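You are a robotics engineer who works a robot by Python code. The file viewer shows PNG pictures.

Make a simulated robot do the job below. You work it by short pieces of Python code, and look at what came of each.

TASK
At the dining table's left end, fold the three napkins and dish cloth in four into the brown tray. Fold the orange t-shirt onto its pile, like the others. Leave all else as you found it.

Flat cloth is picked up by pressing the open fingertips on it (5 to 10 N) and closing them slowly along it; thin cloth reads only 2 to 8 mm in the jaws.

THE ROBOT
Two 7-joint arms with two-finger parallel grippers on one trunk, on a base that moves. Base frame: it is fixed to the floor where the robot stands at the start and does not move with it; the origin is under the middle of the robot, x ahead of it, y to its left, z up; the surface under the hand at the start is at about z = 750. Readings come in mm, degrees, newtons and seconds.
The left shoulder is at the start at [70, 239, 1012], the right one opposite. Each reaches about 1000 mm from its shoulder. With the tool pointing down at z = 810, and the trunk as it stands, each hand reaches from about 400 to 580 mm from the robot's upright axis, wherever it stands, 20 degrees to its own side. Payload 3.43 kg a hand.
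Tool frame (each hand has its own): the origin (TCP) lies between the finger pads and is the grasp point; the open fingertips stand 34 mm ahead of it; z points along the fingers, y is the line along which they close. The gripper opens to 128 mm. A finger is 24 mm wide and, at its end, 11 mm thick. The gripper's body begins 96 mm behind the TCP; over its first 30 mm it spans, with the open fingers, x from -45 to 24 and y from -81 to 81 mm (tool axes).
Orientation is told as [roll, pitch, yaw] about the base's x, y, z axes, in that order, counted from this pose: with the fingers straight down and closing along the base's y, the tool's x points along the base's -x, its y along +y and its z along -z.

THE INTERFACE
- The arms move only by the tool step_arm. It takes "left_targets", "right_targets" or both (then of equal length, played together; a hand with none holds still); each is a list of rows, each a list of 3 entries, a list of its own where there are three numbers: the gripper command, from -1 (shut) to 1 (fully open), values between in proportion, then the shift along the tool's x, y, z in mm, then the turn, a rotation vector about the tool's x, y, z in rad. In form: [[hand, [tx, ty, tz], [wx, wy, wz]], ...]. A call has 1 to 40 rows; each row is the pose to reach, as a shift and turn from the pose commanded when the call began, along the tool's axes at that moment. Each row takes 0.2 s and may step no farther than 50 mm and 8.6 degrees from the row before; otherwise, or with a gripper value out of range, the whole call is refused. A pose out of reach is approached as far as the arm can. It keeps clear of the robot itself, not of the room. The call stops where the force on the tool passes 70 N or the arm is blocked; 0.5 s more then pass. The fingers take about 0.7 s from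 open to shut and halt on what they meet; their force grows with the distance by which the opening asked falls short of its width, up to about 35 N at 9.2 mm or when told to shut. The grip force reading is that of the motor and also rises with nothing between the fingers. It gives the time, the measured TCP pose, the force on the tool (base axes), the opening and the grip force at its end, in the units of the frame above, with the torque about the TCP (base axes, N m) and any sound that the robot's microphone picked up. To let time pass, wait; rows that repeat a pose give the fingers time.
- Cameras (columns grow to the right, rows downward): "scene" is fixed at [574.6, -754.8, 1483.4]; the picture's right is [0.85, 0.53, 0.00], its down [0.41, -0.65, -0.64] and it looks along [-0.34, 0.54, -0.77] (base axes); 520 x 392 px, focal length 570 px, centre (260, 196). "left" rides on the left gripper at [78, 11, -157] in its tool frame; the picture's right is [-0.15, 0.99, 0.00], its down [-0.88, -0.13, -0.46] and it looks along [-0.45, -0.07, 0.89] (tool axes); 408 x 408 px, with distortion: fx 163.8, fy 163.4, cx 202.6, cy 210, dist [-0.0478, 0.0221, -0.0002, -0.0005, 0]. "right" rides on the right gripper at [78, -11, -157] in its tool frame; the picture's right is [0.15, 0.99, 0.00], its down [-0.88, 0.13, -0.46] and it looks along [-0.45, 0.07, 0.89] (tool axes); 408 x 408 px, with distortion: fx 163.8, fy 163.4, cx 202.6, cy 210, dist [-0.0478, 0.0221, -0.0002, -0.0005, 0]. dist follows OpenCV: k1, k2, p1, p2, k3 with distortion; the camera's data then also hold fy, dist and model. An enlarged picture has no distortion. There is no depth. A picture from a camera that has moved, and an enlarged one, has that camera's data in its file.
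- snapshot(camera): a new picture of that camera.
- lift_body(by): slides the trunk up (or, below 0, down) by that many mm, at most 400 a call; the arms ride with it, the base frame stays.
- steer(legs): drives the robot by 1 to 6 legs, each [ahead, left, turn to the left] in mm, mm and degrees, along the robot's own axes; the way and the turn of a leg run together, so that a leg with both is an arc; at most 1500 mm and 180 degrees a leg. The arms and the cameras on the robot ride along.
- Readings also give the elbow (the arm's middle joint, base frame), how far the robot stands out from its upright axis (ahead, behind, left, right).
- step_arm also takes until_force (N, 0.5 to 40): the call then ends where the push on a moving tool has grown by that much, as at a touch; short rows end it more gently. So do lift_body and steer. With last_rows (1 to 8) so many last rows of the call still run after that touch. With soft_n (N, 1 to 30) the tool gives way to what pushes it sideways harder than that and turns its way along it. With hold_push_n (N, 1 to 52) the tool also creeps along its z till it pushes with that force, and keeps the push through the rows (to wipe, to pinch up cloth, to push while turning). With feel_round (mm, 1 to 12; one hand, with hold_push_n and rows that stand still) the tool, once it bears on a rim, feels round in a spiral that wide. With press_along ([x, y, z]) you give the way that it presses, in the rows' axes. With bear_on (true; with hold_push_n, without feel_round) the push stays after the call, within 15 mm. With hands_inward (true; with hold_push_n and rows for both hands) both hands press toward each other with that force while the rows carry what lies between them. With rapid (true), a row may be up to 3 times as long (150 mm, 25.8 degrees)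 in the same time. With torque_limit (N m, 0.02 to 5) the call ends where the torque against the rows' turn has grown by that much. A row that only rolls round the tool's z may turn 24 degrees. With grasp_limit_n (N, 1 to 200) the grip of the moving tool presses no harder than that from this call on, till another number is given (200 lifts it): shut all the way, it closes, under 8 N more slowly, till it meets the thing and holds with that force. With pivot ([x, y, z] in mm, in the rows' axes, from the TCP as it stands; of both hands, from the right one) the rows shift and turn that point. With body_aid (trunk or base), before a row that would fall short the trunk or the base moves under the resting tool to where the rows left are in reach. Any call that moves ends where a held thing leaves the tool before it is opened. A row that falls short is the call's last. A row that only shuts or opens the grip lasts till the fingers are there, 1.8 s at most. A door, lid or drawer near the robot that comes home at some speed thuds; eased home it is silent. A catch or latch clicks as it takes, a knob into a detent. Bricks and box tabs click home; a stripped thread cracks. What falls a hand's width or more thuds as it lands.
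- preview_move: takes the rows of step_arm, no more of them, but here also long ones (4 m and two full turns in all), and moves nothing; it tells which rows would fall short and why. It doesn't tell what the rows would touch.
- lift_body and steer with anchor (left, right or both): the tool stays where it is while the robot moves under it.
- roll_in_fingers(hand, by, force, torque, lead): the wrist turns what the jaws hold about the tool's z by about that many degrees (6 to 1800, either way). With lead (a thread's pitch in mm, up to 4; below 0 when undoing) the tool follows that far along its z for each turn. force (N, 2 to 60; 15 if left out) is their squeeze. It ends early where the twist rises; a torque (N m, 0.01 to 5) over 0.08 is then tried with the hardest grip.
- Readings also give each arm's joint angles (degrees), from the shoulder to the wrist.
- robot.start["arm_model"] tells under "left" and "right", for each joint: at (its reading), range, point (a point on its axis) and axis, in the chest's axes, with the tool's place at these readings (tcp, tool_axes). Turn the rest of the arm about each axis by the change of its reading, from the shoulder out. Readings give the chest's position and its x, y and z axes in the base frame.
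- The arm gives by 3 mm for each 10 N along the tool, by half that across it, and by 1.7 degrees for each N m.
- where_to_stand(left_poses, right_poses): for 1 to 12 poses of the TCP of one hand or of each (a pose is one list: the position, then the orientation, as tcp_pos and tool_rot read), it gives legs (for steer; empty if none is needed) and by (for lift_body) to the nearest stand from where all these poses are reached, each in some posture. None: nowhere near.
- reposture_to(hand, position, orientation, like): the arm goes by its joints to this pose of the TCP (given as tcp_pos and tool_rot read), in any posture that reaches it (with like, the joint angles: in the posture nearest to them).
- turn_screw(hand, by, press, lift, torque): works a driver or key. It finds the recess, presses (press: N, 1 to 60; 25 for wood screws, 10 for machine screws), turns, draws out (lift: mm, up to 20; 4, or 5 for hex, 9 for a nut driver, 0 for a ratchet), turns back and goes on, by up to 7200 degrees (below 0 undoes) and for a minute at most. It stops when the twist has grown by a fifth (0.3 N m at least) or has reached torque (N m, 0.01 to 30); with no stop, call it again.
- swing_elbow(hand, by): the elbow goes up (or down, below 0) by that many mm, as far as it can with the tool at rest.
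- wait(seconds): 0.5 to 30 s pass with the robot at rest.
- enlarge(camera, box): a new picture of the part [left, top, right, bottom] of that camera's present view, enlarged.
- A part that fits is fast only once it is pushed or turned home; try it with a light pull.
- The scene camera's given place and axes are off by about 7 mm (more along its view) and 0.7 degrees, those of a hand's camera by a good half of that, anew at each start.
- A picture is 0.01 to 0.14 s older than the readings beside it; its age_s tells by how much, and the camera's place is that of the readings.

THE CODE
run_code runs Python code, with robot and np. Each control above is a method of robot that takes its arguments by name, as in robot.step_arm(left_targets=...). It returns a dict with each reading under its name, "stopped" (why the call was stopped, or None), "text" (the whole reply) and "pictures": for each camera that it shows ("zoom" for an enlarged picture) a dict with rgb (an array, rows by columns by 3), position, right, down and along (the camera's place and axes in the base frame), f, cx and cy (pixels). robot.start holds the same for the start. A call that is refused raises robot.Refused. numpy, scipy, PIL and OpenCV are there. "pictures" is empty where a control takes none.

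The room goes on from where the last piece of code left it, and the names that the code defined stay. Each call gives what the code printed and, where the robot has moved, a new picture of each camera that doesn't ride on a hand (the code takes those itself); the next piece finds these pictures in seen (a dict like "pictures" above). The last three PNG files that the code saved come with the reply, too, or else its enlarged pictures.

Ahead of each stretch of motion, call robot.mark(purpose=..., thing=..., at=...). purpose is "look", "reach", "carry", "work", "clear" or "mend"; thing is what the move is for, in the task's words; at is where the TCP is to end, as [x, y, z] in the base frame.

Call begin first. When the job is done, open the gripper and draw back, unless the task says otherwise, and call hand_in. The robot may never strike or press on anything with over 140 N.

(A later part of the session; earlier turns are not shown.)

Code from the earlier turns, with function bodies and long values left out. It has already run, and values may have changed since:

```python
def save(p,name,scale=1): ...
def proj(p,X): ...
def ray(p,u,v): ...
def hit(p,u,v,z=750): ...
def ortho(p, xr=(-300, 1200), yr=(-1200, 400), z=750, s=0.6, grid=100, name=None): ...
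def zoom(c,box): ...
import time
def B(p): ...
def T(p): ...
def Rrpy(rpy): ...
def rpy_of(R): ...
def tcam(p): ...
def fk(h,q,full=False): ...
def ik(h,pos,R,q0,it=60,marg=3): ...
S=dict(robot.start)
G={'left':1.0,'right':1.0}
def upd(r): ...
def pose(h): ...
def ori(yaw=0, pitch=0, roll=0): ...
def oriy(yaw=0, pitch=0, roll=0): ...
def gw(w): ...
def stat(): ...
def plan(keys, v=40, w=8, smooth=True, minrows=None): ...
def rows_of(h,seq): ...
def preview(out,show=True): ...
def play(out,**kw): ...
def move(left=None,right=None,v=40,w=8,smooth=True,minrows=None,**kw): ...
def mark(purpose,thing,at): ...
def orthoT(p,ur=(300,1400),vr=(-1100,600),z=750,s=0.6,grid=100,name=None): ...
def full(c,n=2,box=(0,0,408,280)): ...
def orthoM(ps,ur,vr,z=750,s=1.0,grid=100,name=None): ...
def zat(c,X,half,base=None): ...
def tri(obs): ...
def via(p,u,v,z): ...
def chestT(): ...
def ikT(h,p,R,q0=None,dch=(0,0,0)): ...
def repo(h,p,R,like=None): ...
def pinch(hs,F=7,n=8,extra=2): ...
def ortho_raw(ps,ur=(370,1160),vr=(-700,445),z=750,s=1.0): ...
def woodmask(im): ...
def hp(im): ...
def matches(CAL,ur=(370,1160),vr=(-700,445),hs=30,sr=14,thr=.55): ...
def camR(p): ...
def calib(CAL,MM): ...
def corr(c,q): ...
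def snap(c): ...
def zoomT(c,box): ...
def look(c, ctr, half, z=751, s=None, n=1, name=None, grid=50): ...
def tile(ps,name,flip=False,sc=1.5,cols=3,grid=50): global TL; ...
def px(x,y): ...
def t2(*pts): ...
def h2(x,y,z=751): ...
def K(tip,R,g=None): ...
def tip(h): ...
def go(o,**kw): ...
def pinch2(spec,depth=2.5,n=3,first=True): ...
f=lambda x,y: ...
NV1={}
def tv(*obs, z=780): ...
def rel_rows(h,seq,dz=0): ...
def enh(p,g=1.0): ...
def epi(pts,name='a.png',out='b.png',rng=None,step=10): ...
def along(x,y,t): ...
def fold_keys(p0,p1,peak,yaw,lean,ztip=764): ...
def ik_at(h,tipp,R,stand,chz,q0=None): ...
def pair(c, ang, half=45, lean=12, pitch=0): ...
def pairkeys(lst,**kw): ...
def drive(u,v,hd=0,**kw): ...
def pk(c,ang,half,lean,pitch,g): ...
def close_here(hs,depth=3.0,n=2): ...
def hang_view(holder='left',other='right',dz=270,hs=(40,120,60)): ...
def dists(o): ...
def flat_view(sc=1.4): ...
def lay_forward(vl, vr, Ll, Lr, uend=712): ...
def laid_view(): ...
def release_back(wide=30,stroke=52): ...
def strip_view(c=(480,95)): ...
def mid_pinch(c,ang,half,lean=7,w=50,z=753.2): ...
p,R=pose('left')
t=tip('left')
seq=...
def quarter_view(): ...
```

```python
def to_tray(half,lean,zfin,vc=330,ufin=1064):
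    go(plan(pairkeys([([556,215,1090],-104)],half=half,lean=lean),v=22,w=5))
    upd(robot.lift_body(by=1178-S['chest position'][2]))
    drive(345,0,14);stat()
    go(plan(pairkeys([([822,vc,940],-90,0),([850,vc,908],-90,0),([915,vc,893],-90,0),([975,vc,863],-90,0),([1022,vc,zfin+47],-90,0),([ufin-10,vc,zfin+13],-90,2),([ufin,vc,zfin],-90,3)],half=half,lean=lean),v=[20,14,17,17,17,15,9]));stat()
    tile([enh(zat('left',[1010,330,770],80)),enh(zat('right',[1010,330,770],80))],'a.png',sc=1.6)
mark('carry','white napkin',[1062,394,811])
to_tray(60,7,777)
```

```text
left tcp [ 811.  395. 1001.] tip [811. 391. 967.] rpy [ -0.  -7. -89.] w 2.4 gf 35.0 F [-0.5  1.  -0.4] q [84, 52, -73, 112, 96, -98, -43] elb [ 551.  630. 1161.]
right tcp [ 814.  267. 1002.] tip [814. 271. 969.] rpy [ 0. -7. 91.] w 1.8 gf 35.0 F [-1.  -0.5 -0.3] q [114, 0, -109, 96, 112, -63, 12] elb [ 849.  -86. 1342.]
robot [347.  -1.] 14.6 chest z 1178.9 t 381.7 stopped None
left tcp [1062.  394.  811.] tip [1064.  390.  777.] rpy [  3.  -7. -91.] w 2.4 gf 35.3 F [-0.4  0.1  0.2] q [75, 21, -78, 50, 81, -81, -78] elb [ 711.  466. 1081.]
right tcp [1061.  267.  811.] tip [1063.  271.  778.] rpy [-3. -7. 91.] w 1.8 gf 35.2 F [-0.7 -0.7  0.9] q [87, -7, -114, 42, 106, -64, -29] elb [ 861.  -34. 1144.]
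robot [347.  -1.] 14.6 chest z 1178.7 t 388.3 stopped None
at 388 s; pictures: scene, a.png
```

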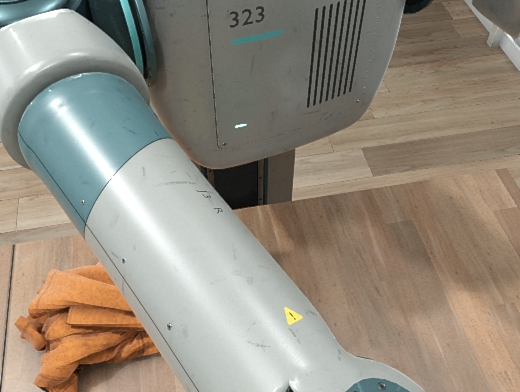

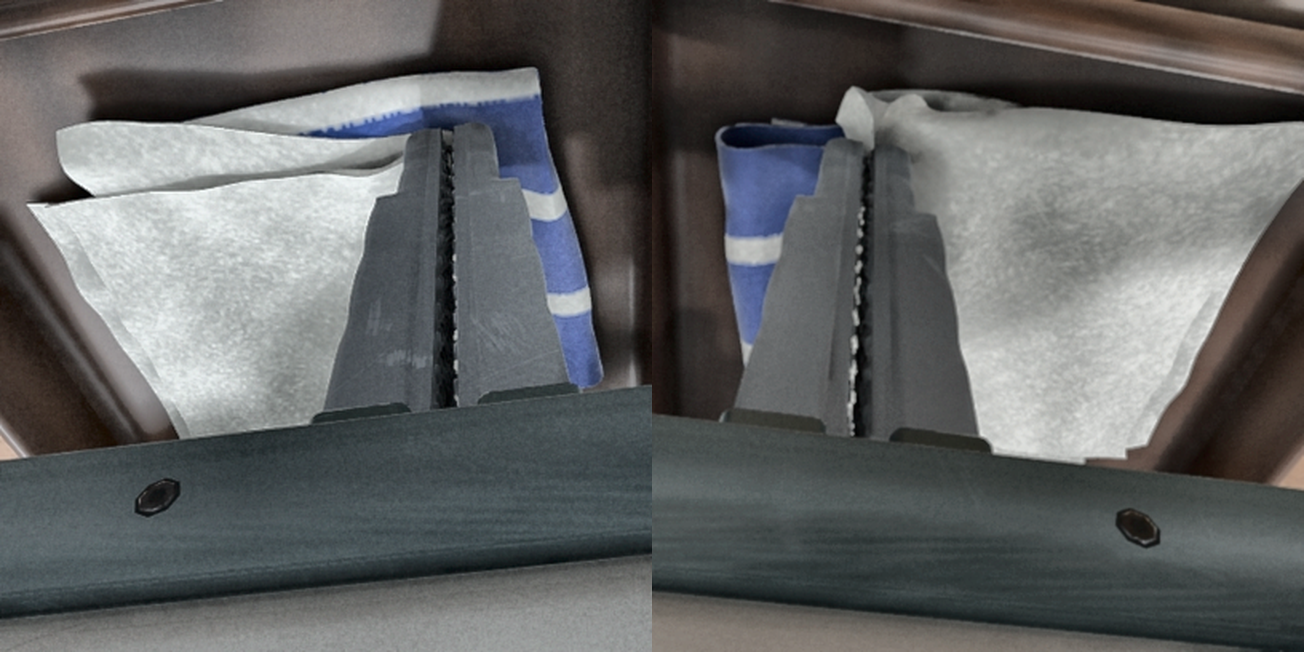

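```python
def tray_release(half,lean,z,vc=330,u=1064):
    ks=[pk([u+2,vc,z],-90,half,lean,4,gw(26)),pk([u+18,vc,z-4],-90,half,lean,8,gw(26)),pk([1099,vc,z-1],-90,half,lean,10,gw(24)),pk([1085,vc,835],-90,half+5,lean+3,8,gw(50)),pk([1010,vc,895],-90,85,14,0,gw(120))]
    go(plan({'left':[k[0] for k in ks],'right':[k[1] for k in ks]},v=[8,10,10,25,30],minrows=[2,1,1,1,1]));stat()
def tray_view(z):
    global TVL,TVR
    im,TVL=look('left',(1008,321),130,z=z,n=2);im2,TVR=look('right',(1008,321),130,z=z,n=2)
    tile([enh({'rgb':np.array(im)},.6),enh({'rgb':np.array(im2)},.6)],'a.png',sc=1)
mark('clear','white napkin',[1010,420,928])
tray_release(60,7,777);tray_view(768)
```

```text
left tcp [1010.  424.  928.] tip [1010.  416.  895.] rpy [ -0. -14. -90.] w 120.3 gf 0.0 F [ 0.1  0.9 -0.1] q [81, 31, -73, 62, 91, -93, -74] elb [ 673.  532. 1127.]
right tcp [1009.  236.  928.] tip [1009.  245.  895.] rpy [  0. -14.  90.] w 119.7 gf 0.2 F [-1.  -0.9 -0.7] q [100, 7, -111, 72, 110, -61, -16] elb [ 890. -131. 1241.]
robot [347.  -1.] 14.6 chest z 1178.2 t 392.0 stopped None
at 392 s; pictures: scene, a.png
```

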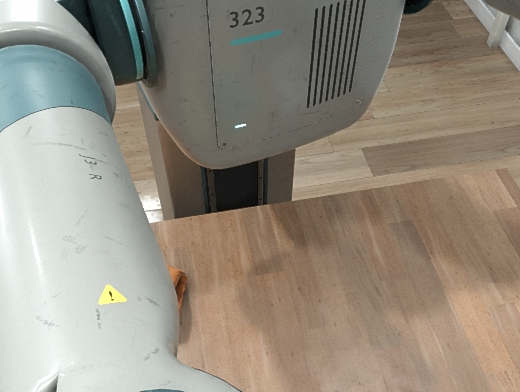

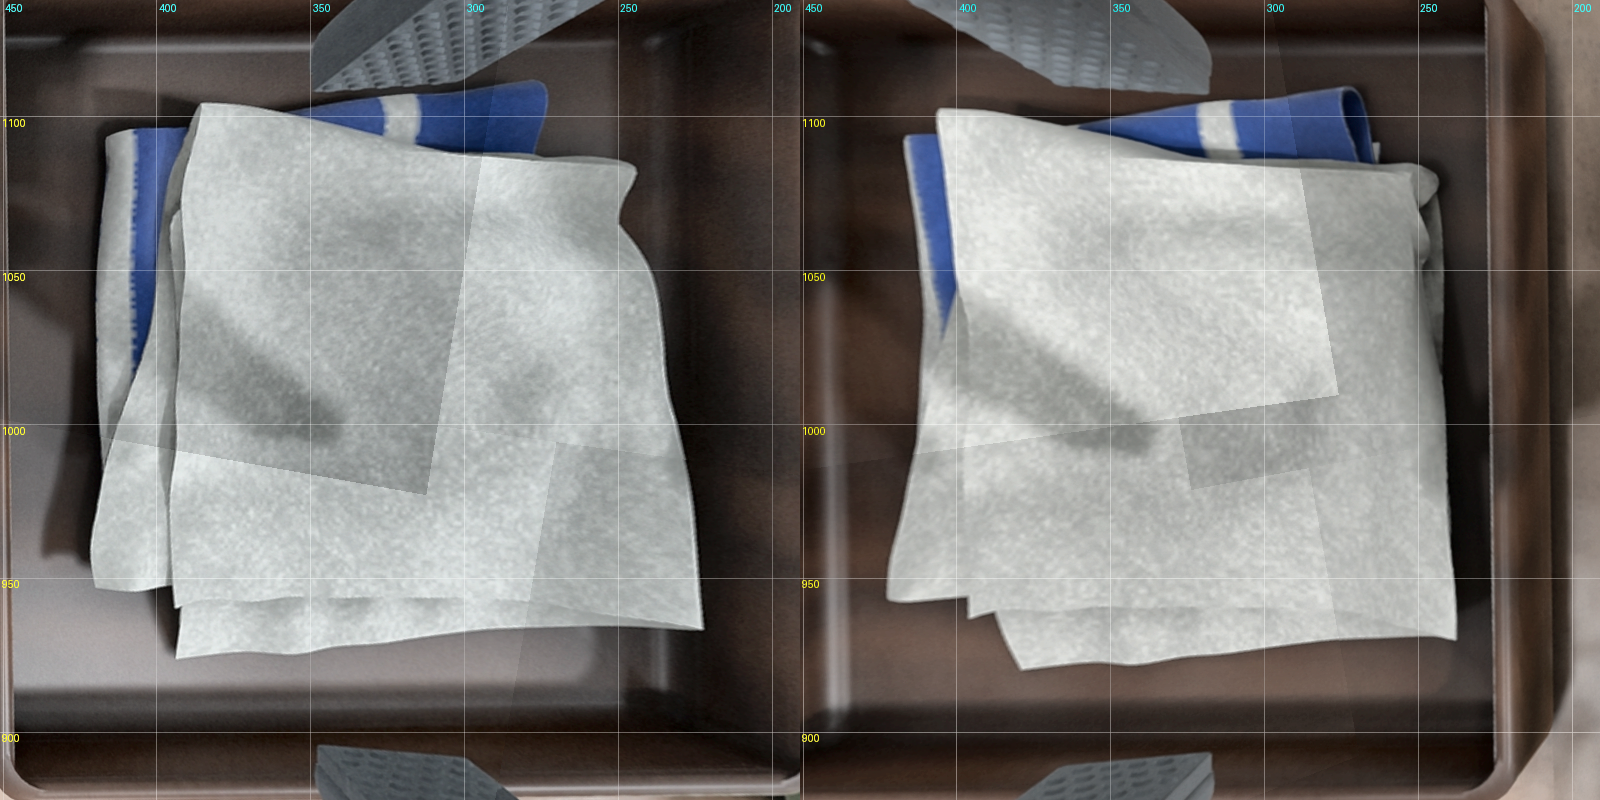

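```python
mark('reach','green napkin',[900,25,900])
go(plan({'right':[K([960,50,920],oriy(90,16),gw(90)),K([880,-140,930],oriy(90,20),gw(80)),K([830,-240,920],oriy(80,22),gw(80))],
         'left':[K([980,320,905],oriy(-50,10),gw(100)),K([930,160,895],oriy(5,4),gw(90)),K([900,35,870],oriy(60,0),gw(90))]},v=35,w=8.4));stat()
im,GL=look('left',(850,80),125,z=760,n=2);im2,YR=look('right',(870,-90),125,z=760,n=2)
tile([im,im2],'a.png',sc=1)
```

```text
left tcp [901.  34. 904.] tip [901.  34. 870.] rpy [ 0.  0. 60.] w 91.2 gf 0.0 F [-0.6  0.3 -0.1] q [78, 3, -80, 92, 78, -99, 132] elb [ 764.  343. 1095.]
right tcp [ 829. -253.  949.] tip [ 831. -241.  918.] rpy [  0. -22.  80.] w 79.8 gf 0.1 F [-0.7 -1.1 -0.7] q [119, 89, -122, 136, 96, -67, -20] elb [ 621. -619. 1183.]
robot [347.  -1.] 14.6 chest z 1179.2 t 397.3 stopped None
at 397 s; pictures: scene, a.png
```

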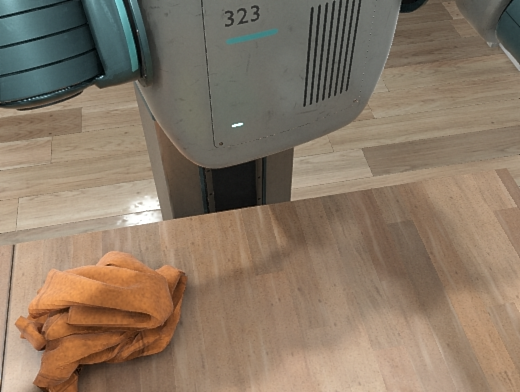

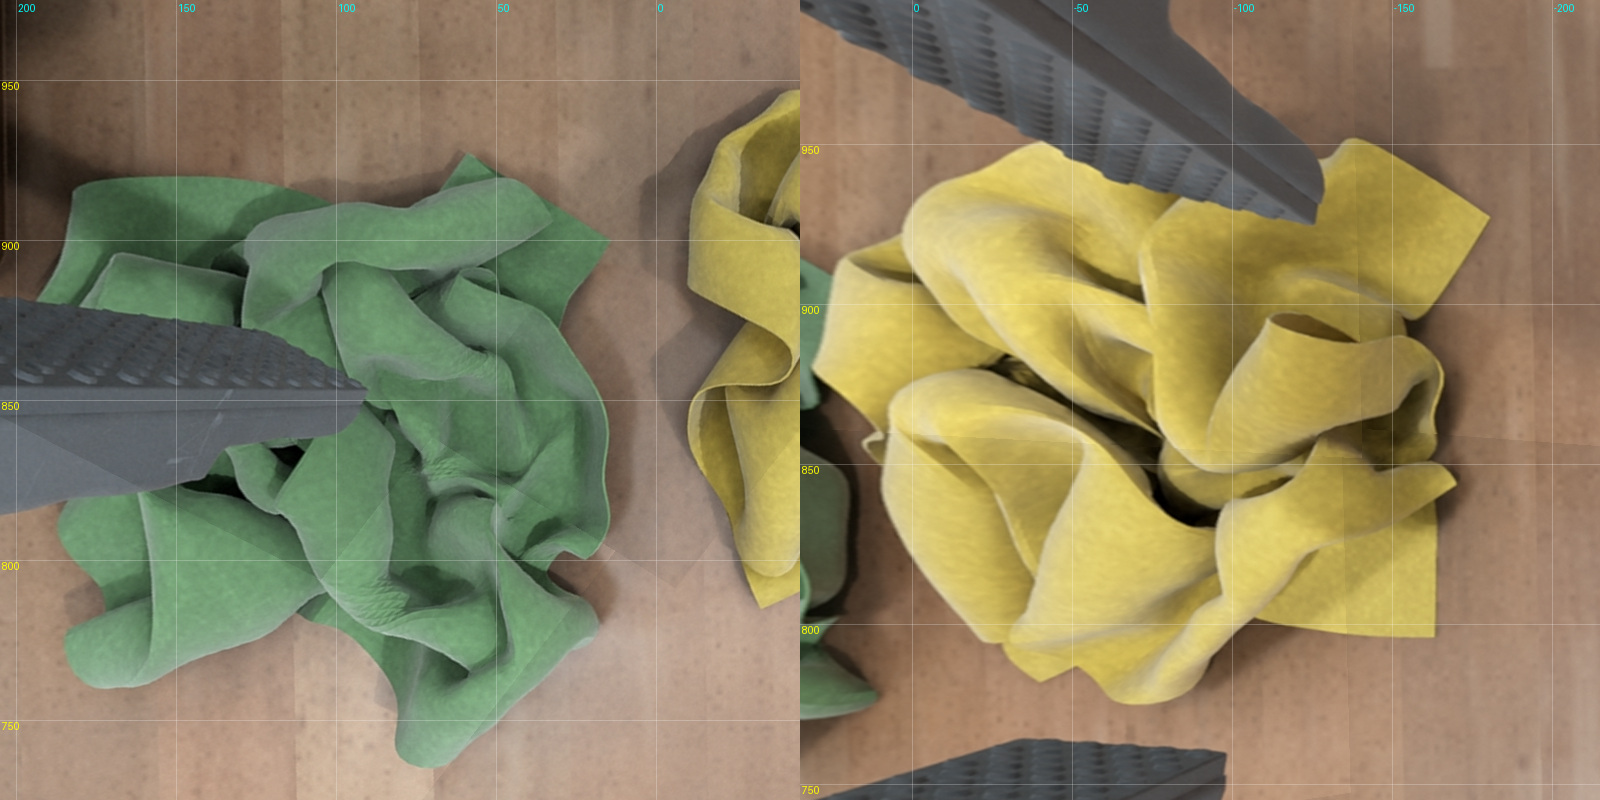

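```python
g0=NV1['green'][1]
def tv2(a,b):  # (pics,u,v,z) each
    return tri([(p[0],via(p[0],u,v,z)) for p,u,v,z in(a,b)])
print('corner',tv2((g0,901.5,22,765),(GL,899.5,15,760)))
print('far pt',tv2((g0,927.5,62.5,765),(GL,927,58,760)))
print('overhang tip',tv2((g0,906,33,765),(GL,907,33.5,760)))
print('fold',tv2((g0,878,33,765),(GL,874,31,760)))
im,ps=look('left',(895,35),45,z=752,grid=10);tile([enh({'rgb':np.array(im)}),enh(ps[-1])],'a.png',sc=1)
```

```text
corner (array([901.8,  16.9, 746.5]), [0.1, 0.1])
far pt (array([928.7,  60.2, 752.5]), [0.2, 0.2])
overhang tip (array([906.2,  32.7, 764. ]), [0.1, 0.1])
fold (array([876. ,  31.3, 756.3]), [1.7, 1.7])
at 397 s; pictures: a.png
```

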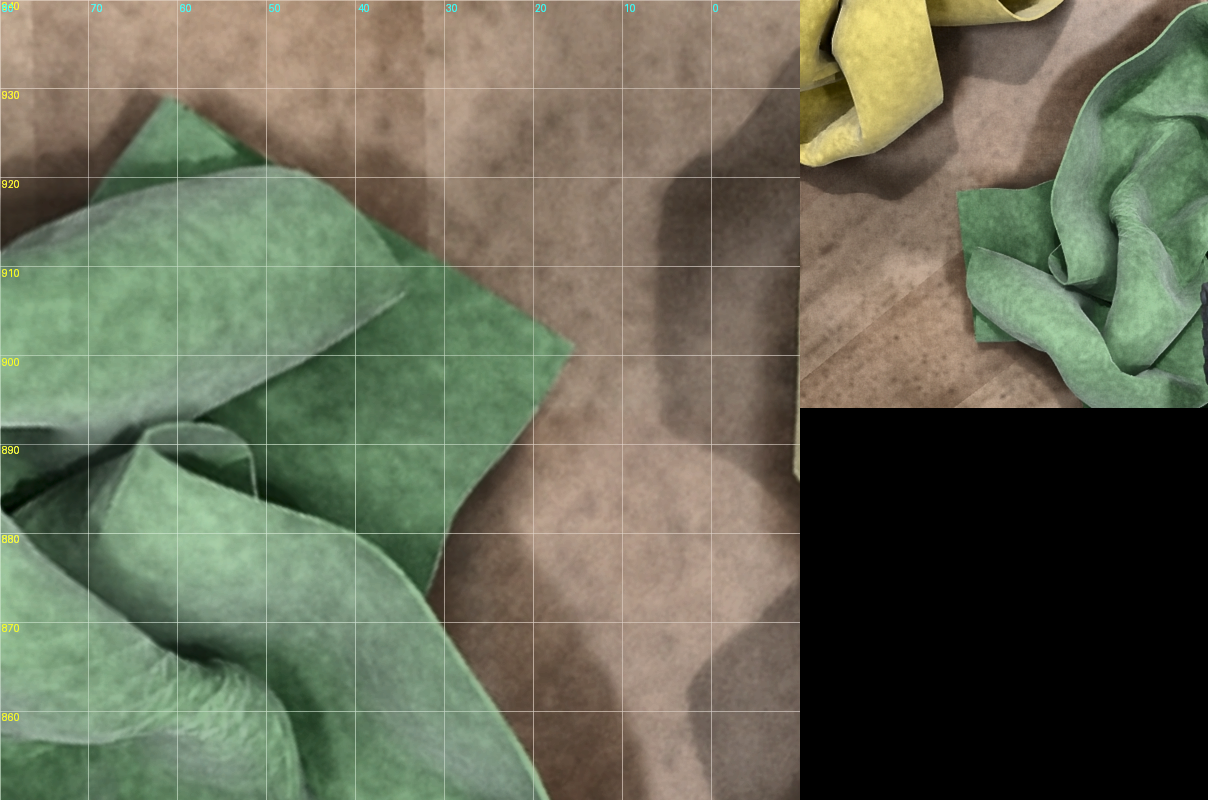

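```python
Rw=oriy(58,0,0.5)
mark('reach','green napkin',[886,29,785])
go(plan({'left':[K([892,22,800],Rw,gw(14)),K([892,24,756],Rw,gw(14)),K([886.5,29,755.5],Rw,gw(28))]},v=[25,15,6],minrows=[2,2,2],smooth=False))
t0=T(S['left_torque']);f0=T(S['left_force'])
r=move(left=[K([886.5,29,748.2],Rw)],v=4);stat()
print(T(S['left_torque'])-t0,T(S['left_force'])-f0)
tile([enh(zat('left',[886,29,755],36))],'a.png',sc=1.4)
```

```text
left tcp [887.  29. 785.] tip [886.  29. 751.] rpy [ 1. -0. 58.] w 27.9 gf 0.0 F [-0.1  0.5  7.3] q [69, 3, -87, 89, 69, -92, 129] elb [ 746.  337. 1028.]
right tcp [ 829. -253.  949.] tip [ 831. -241.  918.] rpy [  0. -22.  80.] w 79.8 gf 0.0 F [-1.  -1.2 -0.6] q [119, 88, -122, 136, 96, -67, -20] elb [ 621. -619. 1184.]
robot [347.  -1.] 14.6 chest z 1179.0 t 400.5 stopped None
[ 0.07477363  0.09438699 -0.01      ] [0.11395463 0.85265136 7.8       ]
at 401 s; pictures: scene, a.png
```

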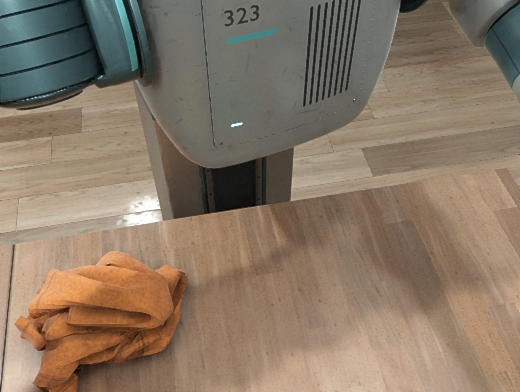

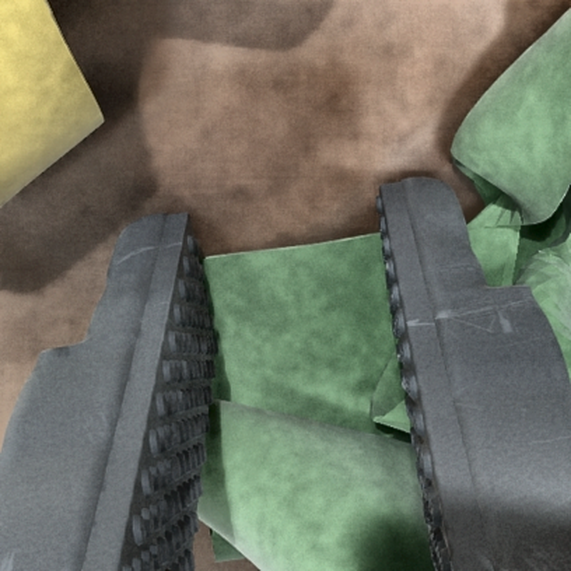

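```python
a_=np.array([-.848,.53,0]);n_=np.array([.53,.848,0]);C=tip('left')
for q in[(203,256),(213,560),(380,233),(186,214),(378,183)]:
    X=h2(*q);print(q,X,'a',round((X-C)@a_,1),'n',round((X-C)@n_,1))
```

```text
(203, 256) [893.8  17.7 751. ] a -12.3 n -5.7
(213, 560) [931.   61.6 751. ] a -20.6 n 51.3
(380, 233) [870.5  32.6 751. ] a 15.3 n -5.4
(186, 214) [891.2  10.9 751. ] a -13.7 n -12.8
(378, 183) [865.7  26.1 751. ] a 15.9 n -13.4
at 401 s; pictures: none, as the robot has not moved
```

```python
Rw=oriy(58,0,1.3);t=tip('left')
seq=[K(t,Rw,gw(28)),K(t-[0,0,.1],Rw,gw(20)),K(t-[0,0,.2],Rw,gw(12.5)),K(t,Rw,-1)]
r=upd(robot.step_arm(left_targets=rows_of('left',seq)));G['left']=-1;stat()
tile([enh(zat('left',[886,29,755],36))],'a.png',sc=1.4)
```

```text
left tcp [887.  29. 785.] tip [886.  29. 751.] rpy [ 2.  0. 58.] w 1.5 gf 35.2 F [-1.4  0.9  7.3] q [69, 2, -87, 88, 70, -92, 128] elb [ 747.  335. 1029.]
right tcp [ 829. -253.  950.] tip [ 831. -240.  918.] rpy [  0. -22.  80.] w 79.8 gf 0.1 F [-1.1 -1.2 -0.8] q [119, 88, -122, 136, 96, -67, -20] elb [ 621. -619. 1184.]
robot [347.  -1.] 14.6 chest z 1178.9 t 402.0 stopped None
at 402 s; pictures: scene, a.png
```

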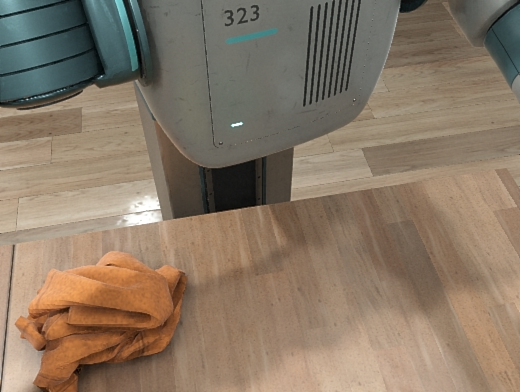

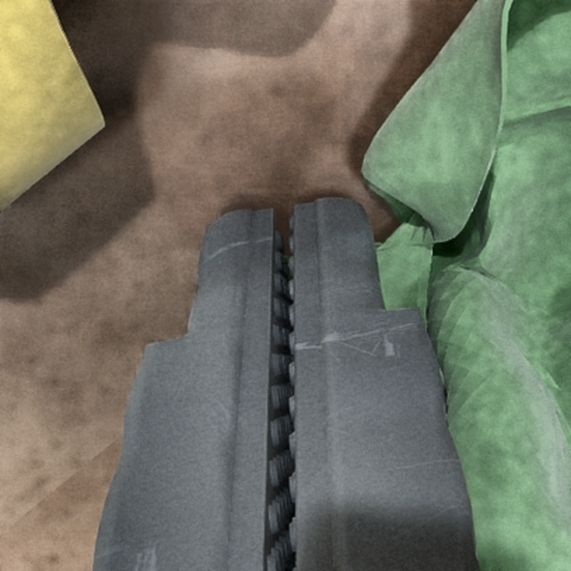

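```python
mark('work','green napkin',[840,140,1250])
go(plan({'left':[K([884,32,790],ori(58)),K([865,70,900],ori(50)),K([845,110,1010],ori(35)),K([835,150,1090],ori(20))]},v=[14,26,28,24]));stat()
tile([enh(zat('left',[840,110,880],70))],'a.png',sc=1.2)
```

```text
left tcp [ 833.  151. 1120.] tip [ 833.  151. 1086.] rpy [-1. -0. 20.] w 1.2 gf 34.9 F [-0.6 -0.2 -0.8] q [104, 20, -80, 107, 107, -100, 94] elb [ 710.  462. 1286.]
right tcp [ 829. -253.  949.] tip [ 831. -241.  918.] rpy [  0. -22.  80.] w 79.8 gf 0.0 F [-0.3 -1.1 -0.3] q [119, 89, -122, 136, 96, -67, -20] elb [ 621. -619. 1183.]
robot [347.  -1.] 14.6 chest z 1178.6 t 406.0 stopped None
at 407 s; pictures: scene, a.png
```

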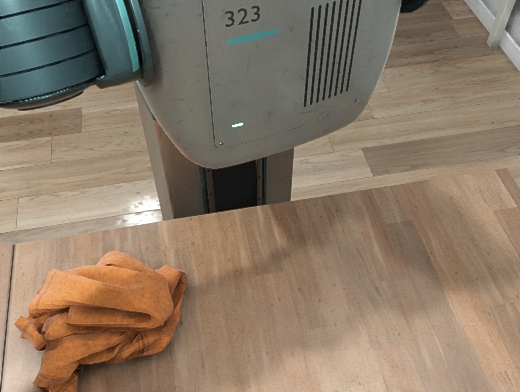

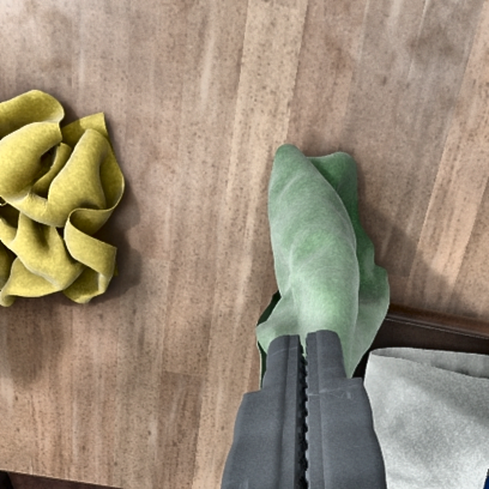

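```python
upd(robot.lift_body(by=122))
drive(22,10,0)
mark('reach','green napkin',[555,-75,990])
go(plan({'left':[K([555,125,1215],ori(0))],'right':[([555,-75,990],oriy(90,48),gw(70))]},v=32,w=6));stat();time.sleep(2.5)
```

```text
left tcp [ 558.  126. 1248.] tip [ 557.  126. 1214.] rpy [0. 0. 0.] w 1.2 gf 34.8 F [-0.1 -0.1 -0.5] q [106, 31, -82, 107, 108, -101, 79] elb [ 459.  441. 1411.]
right tcp [557. -74. 988.] tip [557. -49. 966.] rpy [ -0. -48.  90.] w 70.8 gf 0.0 F [-1.4 -1.  -1.8] q [87, 47, -111, 112, 116, -29, -49] elb [ 401. -524. 1274.]
robot [19. 10.] -0.2 chest z 1299.9 t 415.8 stopped None
at 416 s; pictures: scene
```

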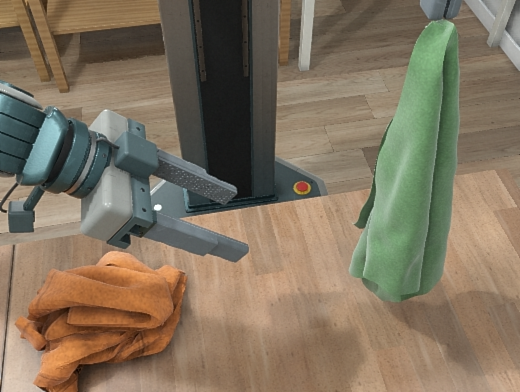

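```python
hang_view()
```

```text
at 418 s; pictures: a.png
```

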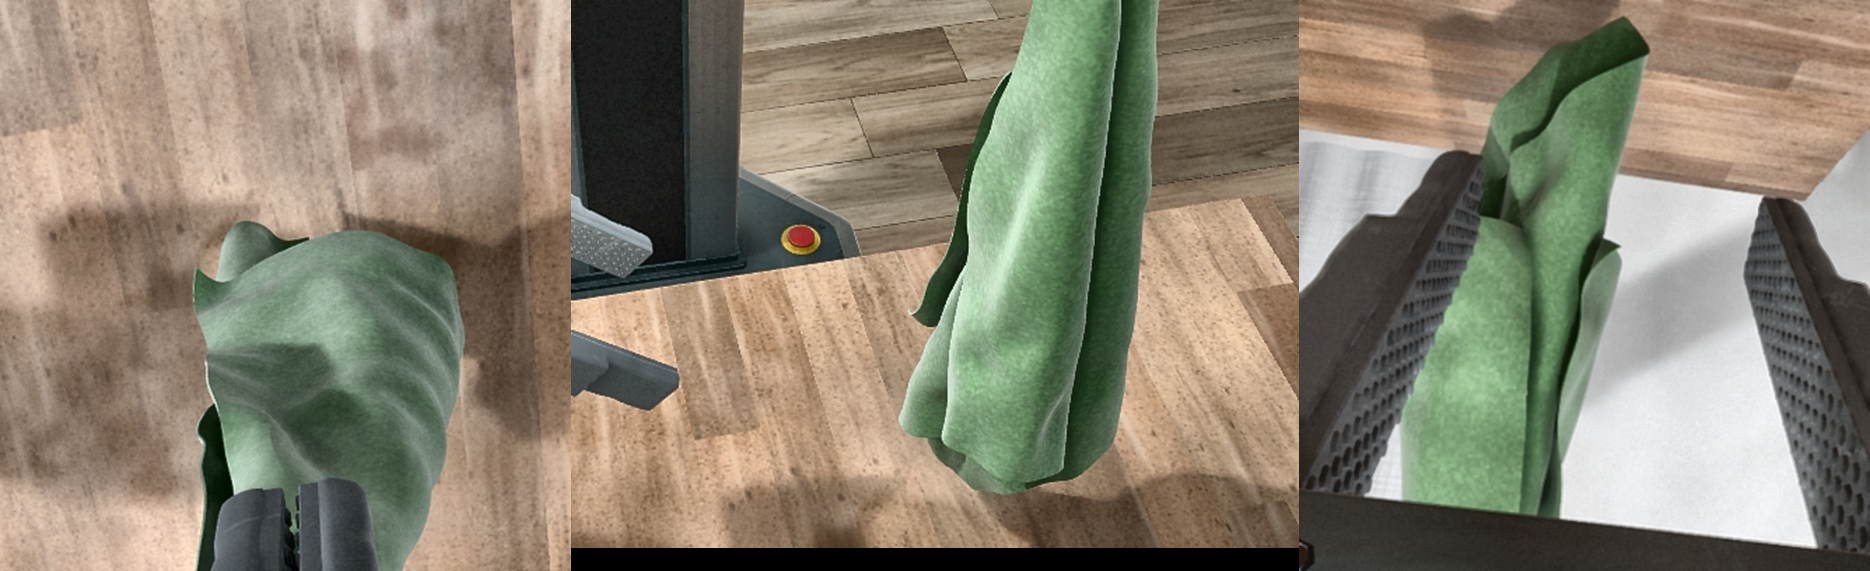

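```python
cc=t2((910,313),(1604,238),(197,270));print(cc)
c=cc[0]+[0,10,10]
tile([enh(zat('left',c,18)),enh(zat('scene',c,45)),enh(zat('right',c,24))],'a.png',sc=1.4)
```

```text
(array([550.2,  89.8, 930.3]), [1.6, 4.2, 3.0])
at 418 s; pictures: a.png
```

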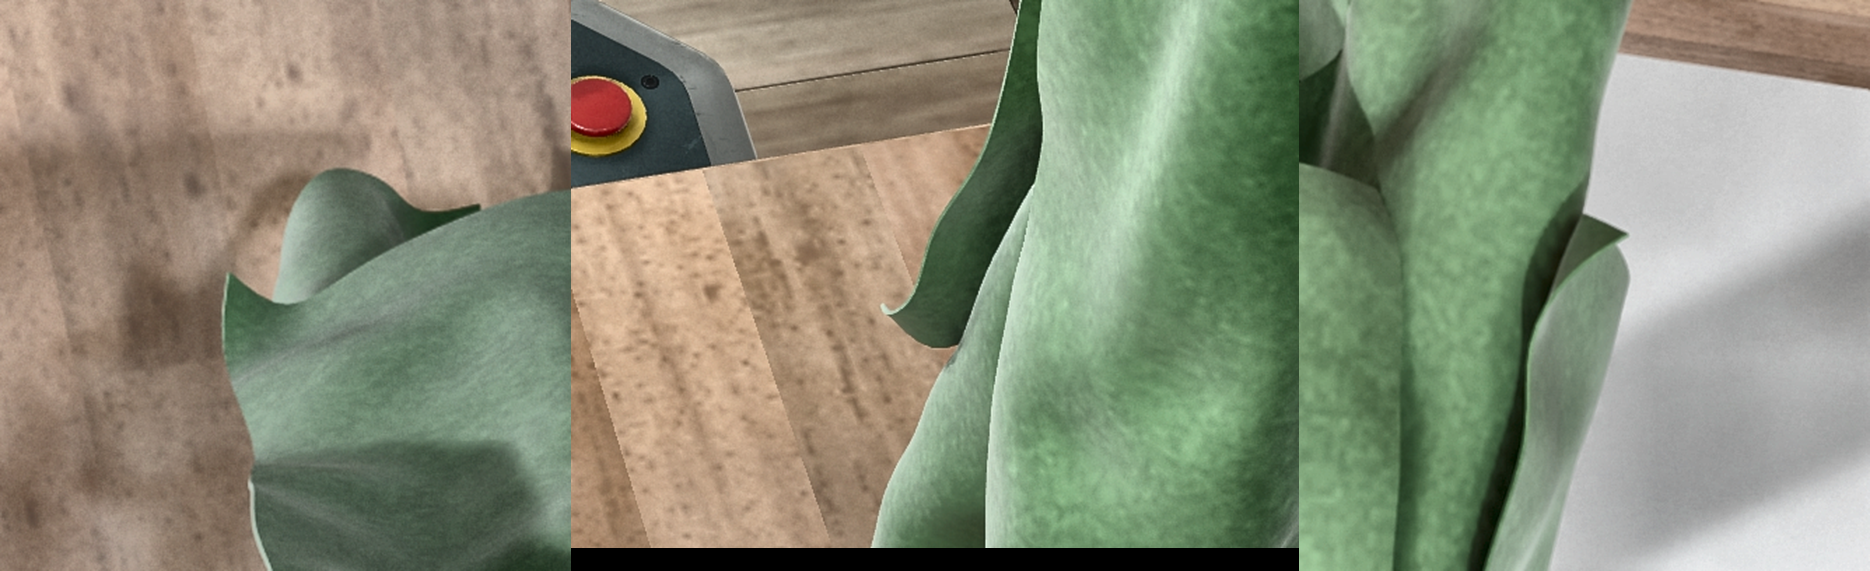

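```python
print('tip',t2((229,273),(883,305),(1629,234)),'low',t2((942,348),(1585,215)),t2((300,303),(942,348)))
print('edge',t2((252,480),(1531,345)),t2((232,380),(1560,282)),t2((925,255),(1531,345)))
epi([(1531,345),(1560,282),(1585,215),(1515,500)],rng=(320,380),step=5)
for q in[(1531,345),(1560,282),(1585,215)]:print(along(*q,340),along(*q,360))
```

```text
tip (array([546.6,  89.9, 931.5]), [0.5, 1.1, 0.9]) low (array([554.8, 100.8, 925.7]), [1.1, 1.1]) (array([554.6, 100.8, 923.6]), [0.3, 0.3])
edge (array([568.7,  89.4, 956.8]), [8.4, 8.4]) (array([559.7,  87.9, 943.8]), [2.7, 2.7]) (array([558.5,  92.2, 955.9]), [2.5, 2.5])
[560.5  90.7 954.6] [560.3 110.1 950. ]
[557.   87.7 943.3] [556.7 107.  938.1]
[554.4  84.3 931.6] [553.9 103.3 925.7]
at 418 s; pictures: b.png
```

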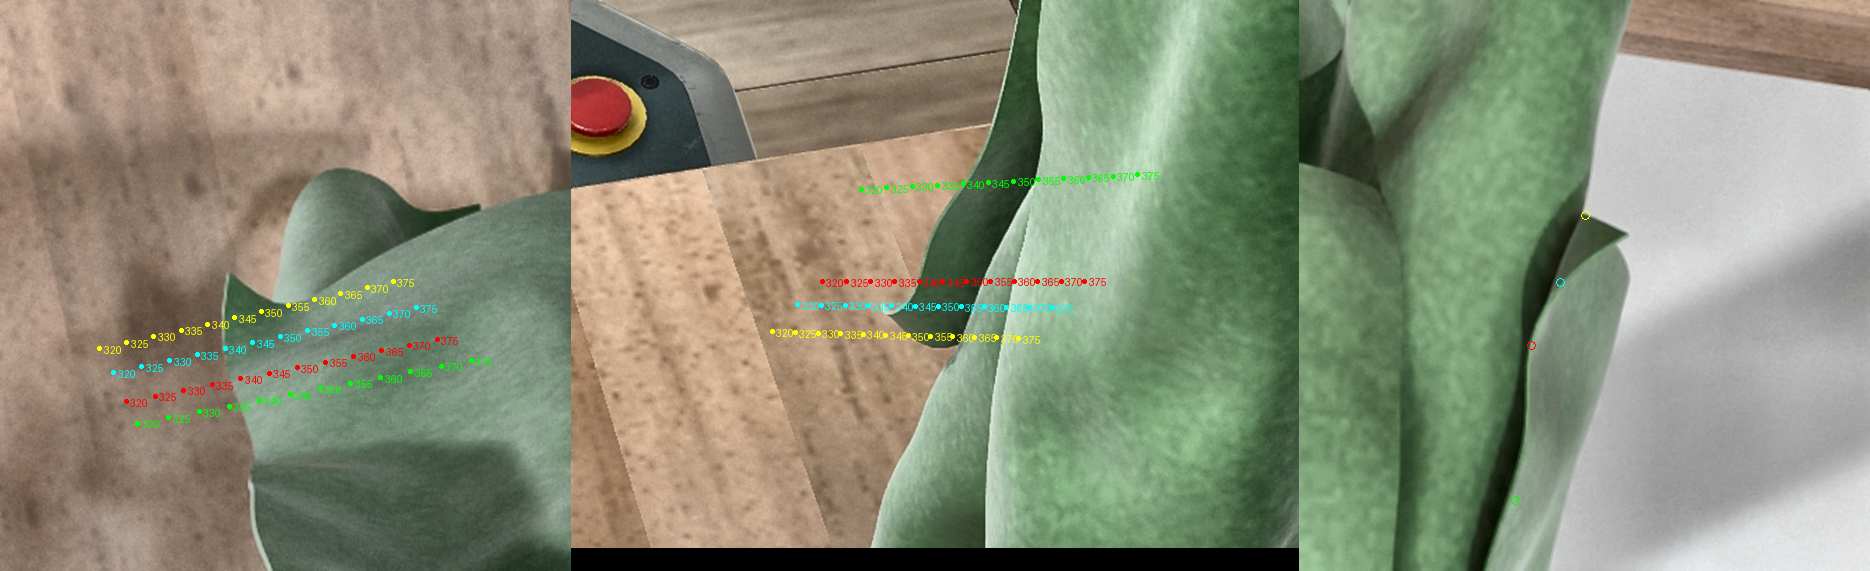

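```python
Rg=oriy(100,72);tg=np.array([553.5,106,940.])
mark('reach','green napkin',tg-34*Rg[:,2])
go(plan({'right':[K(tg-Rg[:,2]*42,Rg,gw(25))]},v=22,w=6))
tile([enh(zat('left',tg,22)),enh(zat('scene',tg,50)),enh(zat('right',tg,36))],'a.png',sc=1.4);stat()
```

```text
left tcp [ 558.  126. 1248.] tip [ 558.  126. 1214.] rpy [0. 0. 0.] w 1.2 gf 35.2 F [-0.2  0.8 -0.3] q [106, 31, -82, 107, 108, -101, 79] elb [ 460.  442. 1411.]
right tcp [566.  35. 964.] tip [561.  67. 954.] rpy [  0. -72. 100.] w 24.9 gf 0.1 F [-1.4 -0.9 -2.2] q [59, 35, -84, 93, 139, -41, -86] elb [ 406. -452. 1114.]
robot [19. 10.] -0.2 chest z 1301.0 t 419.6 stopped None
at 420 s; pictures: scene, a.png
```

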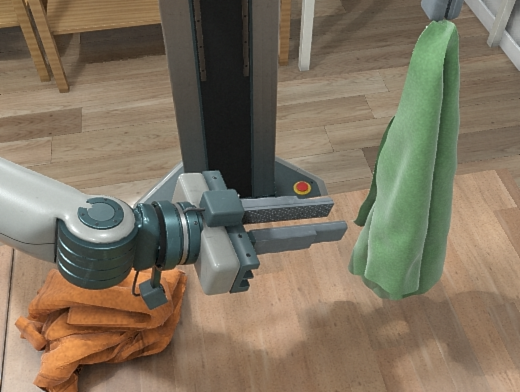

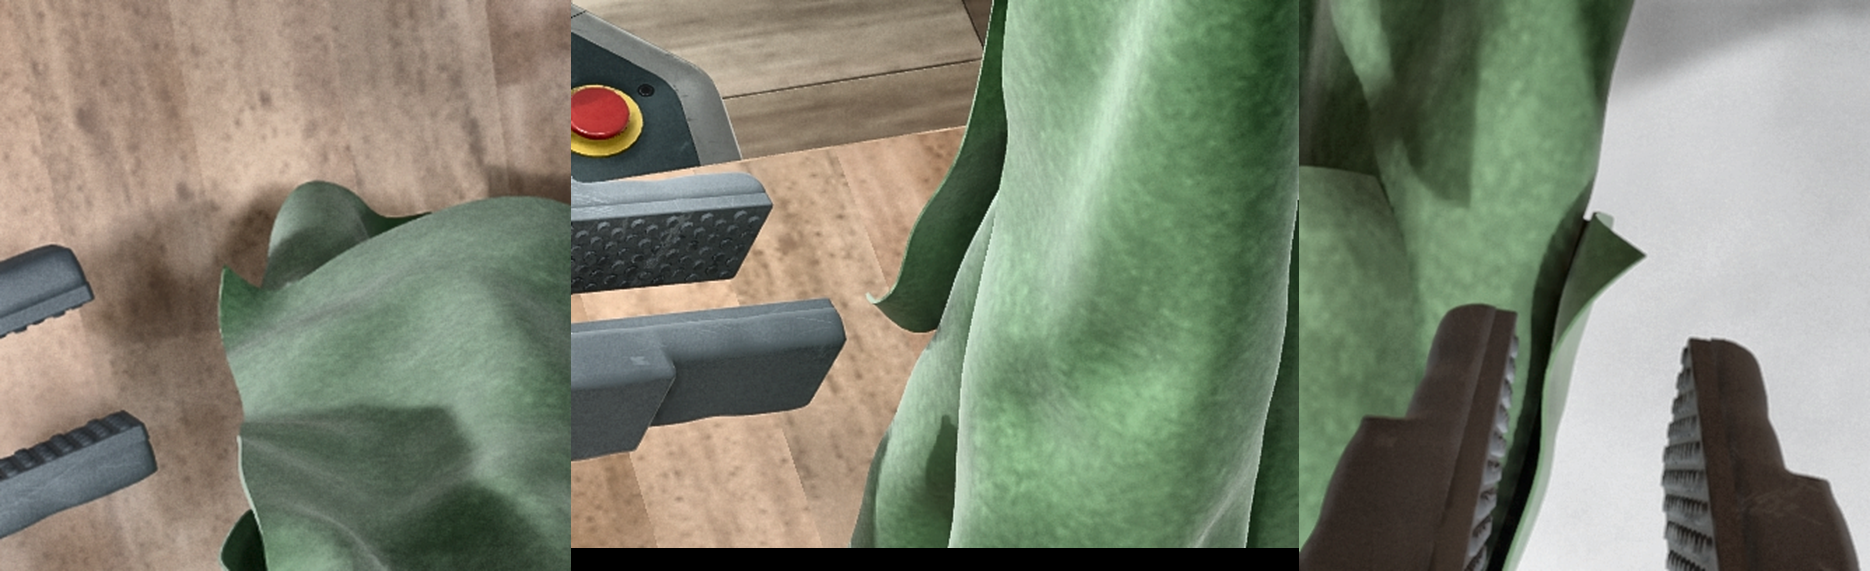

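```python
go(plan({'right':[K(tg,Rg,gw(24))]},v=14))
go(plan({'right':[(None,None,-1)]}));stat()
tile([enh(zat('left',tg,22)),enh(zat('scene',tg,50)),enh(zat('right',tg,36))],'a.png',sc=1.2)
```

```text
left tcp [ 558.  126. 1248.] tip [ 557.  126. 1214.] rpy [0. 0. 0.] w 1.2 gf 34.9 F [-0.3  0.3 -0.6] q [106, 31, -82, 107, 108, -102, 79] elb [ 459.  441. 1411.]
right tcp [559.  75. 950.] tip [554. 106. 940.] rpy [ -0. -72. 100.] w 1.5 gf 35.3 F [-1.7 -0.6 -1.8] q [60, 31, -87, 92, 138, -36, -85] elb [ 420. -425. 1108.]
robot [19. 10.] -0.2 chest z 1300.1 t 422.2 stopped None
at 423 s; pictures: scene, a.png
```

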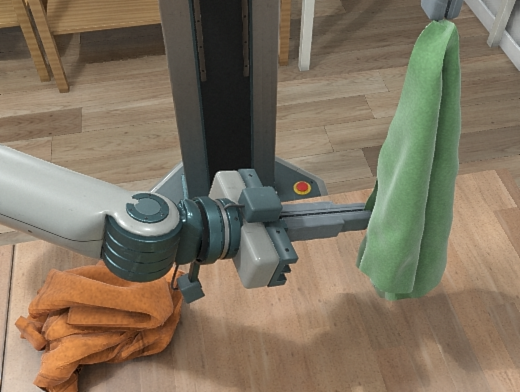

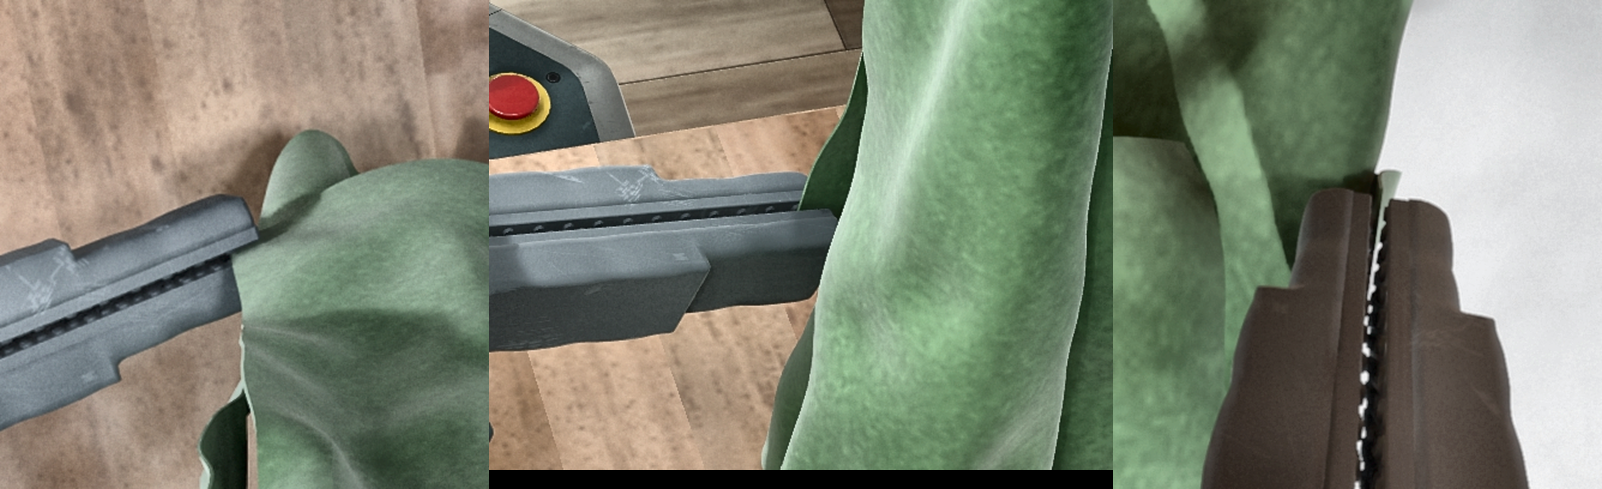

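```python
mark('work','green napkin',[460,-55,1120])
YL=66
o=plan({'left':[K([530,165,1180],ori(25)),K([492,208,1122],ori(50)),K([460,225,1085],ori(YL))],
        'right':[K([535,35,962],oriy(96,50)),K([495,-28,1015],oriy(92,24)),K([460,-55,1085],ori(90))]},v=28,w=7);dists(o)
go(o);stat();time.sleep(2.5)
```

```text
[269, 263, 258, 254, 252, 252, 255, 259, 263, 268, 275, 280]
left tcp [ 460.  224. 1118.] tip [ 460.  224. 1084.] rpy [-1.  1. 66.] w 1.2 gf 35.3 F [-0.3 -5.6  0. ] q [100, 50, -92, 134, 99, -89, 150] elb [ 386.  558. 1353.]
right tcp [ 459.  -52. 1121.] tip [ 459.  -52. 1087.] rpy [ 0.  0. 90.] w 1.5 gf 35.1 F [-0.2  5.4 -0.9] q [127, 18, -123, 127, 111, -56, 1] elb [ 430. -339. 1537.]
robot [19. 10.] -0.2 chest z 1300.3 t 426.0 stopped None
at 426 s; pictures: scene
```

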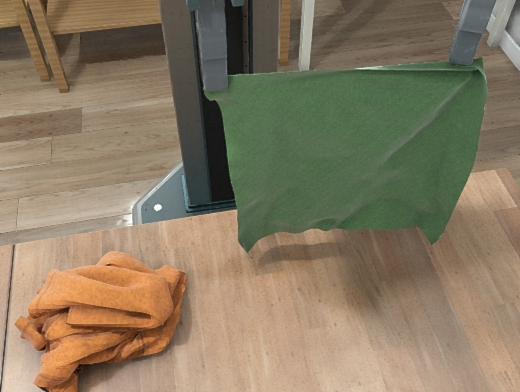

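```python
flat_view()
```

```text
at 429 s; pictures: a.png
```

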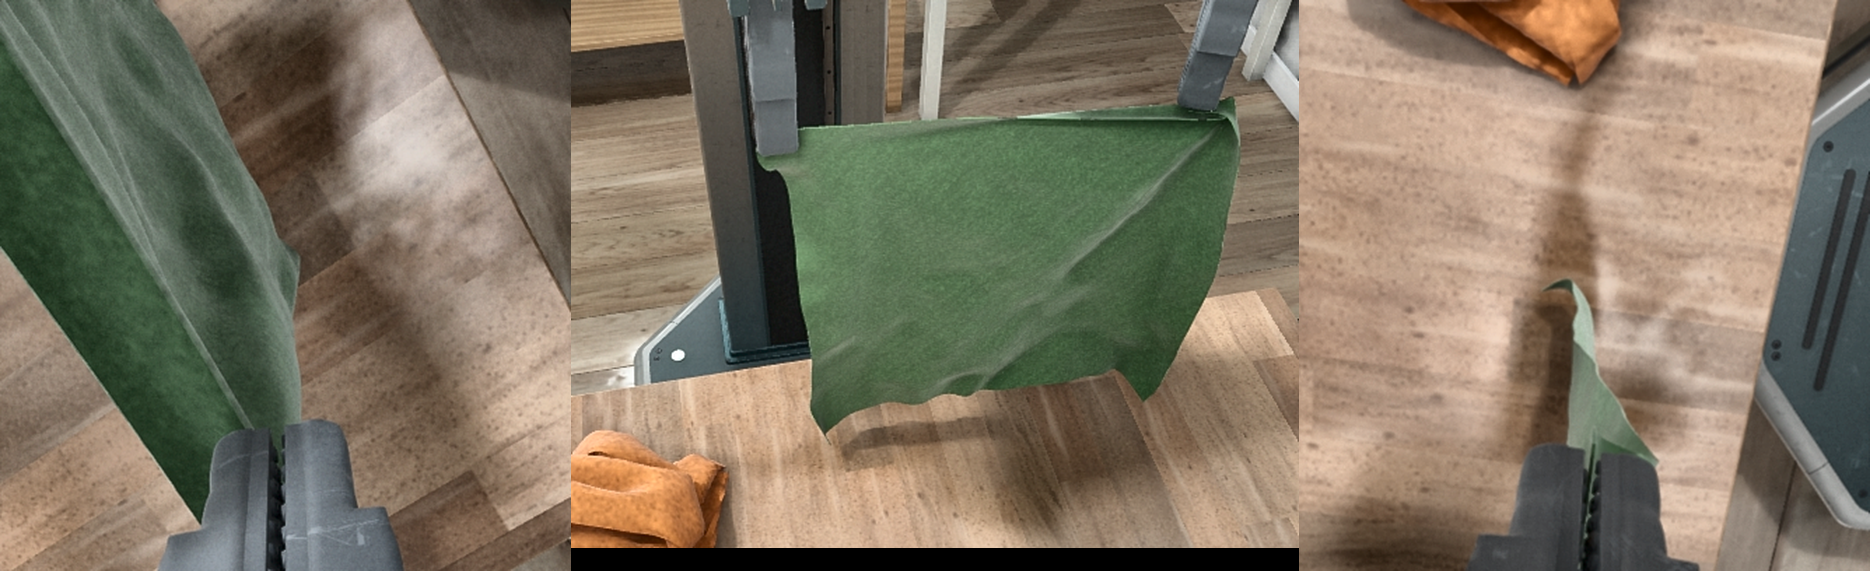

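```python
def hu(x,y,u):
    p,uv=px(x,y);d=ray(p,*uv);return (p['position']+d*(u-p['position'][0])/d[0]).round(1)
print('BR',t2((826,434),(1543,291)),'BL',hu(1146,402,460),hu(1146,402,445),'mid',hu(1000,392,455),'TL',hu(1235,100,455),'left side',hu(1238,160,460))
```

```text
BR (array([477.4, -29.3, 788.1]), [0.4, 0.4]) BL [460.  273.3 736.2] [445.  284.7 713.1] mid [455.  129.3 779.6] TL [ 455.   255.8 1074.9] left side [ 460.   271.5 1025.4]
at 429 s; pictures: none, as the robot has not moved
```

```python
def lay_forward(vl,vr,Ll,Lr,uend=712,yl=-90,yr=90,extra=0):
    Lm=max(Ll,Lr);top=750+Lm+18
    pr=[(385,top,-8),(330,top-12,-18),(330,top-75-extra,-20),(400,top-90-extra,-12),(510,top-138-extra*.5,0),(uend-95,862,0),(uend-24,792,0),(uend,770,0)]
    tg=[(0,1),(0,1),(0,1),(.2,.98),(.55,.83),(.75,.66),(.96,.25),(1,0)]
    def ks(vv,L,yaw): return [K([u-(Lm-L)*a,vv,z-(Lm-L)*b],ori(yaw,p)) for (u,z,p),(a,b) in zip(pr,tg)]
    return plan({'left':ks(vl,Ll,yl),'right':ks(vr,Lr,yr)},v=[22,18,20,22,28,28,24,12])
mark('work','green napkin',[728,222,804])
go(lay_forward(222,-46,308,303,728,yl=YL,extra=15));stat()
im,ps=look('scene',(560,100),200,n=2);im2,_=look('right',(480,-20),120,n=2)
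tile([enh({'rgb':np.array(im)},.5),im2.resize((500,500)),enh(zat('left',tip('left')-[25,10,5],70))],'a.png',sc=1)
```

```text
left tcp [728. 225. 804.] tip [728. 225. 770.] rpy [ 1. -0. 66.] w 1.2 gf 34.8 F [-0.  -3.4 -0.2] q [73, 26, -100, 64, 82, -68, 108] elb [ 472.  405. 1176.]
right tcp [725. -49. 804.] tip [725. -49. 770.] rpy [-0. -0. 90.] w 1.5 gf 35.0 F [-0.7  3.4 -0.3] q [81, 7, -122, 58, 100, -57, -40] elb [ 510. -252. 1218.]
robot [19. 10.] -0.2 chest z 1300.3 t 436.2 stopped None
at 436 s; pictures: scene, a.png
```

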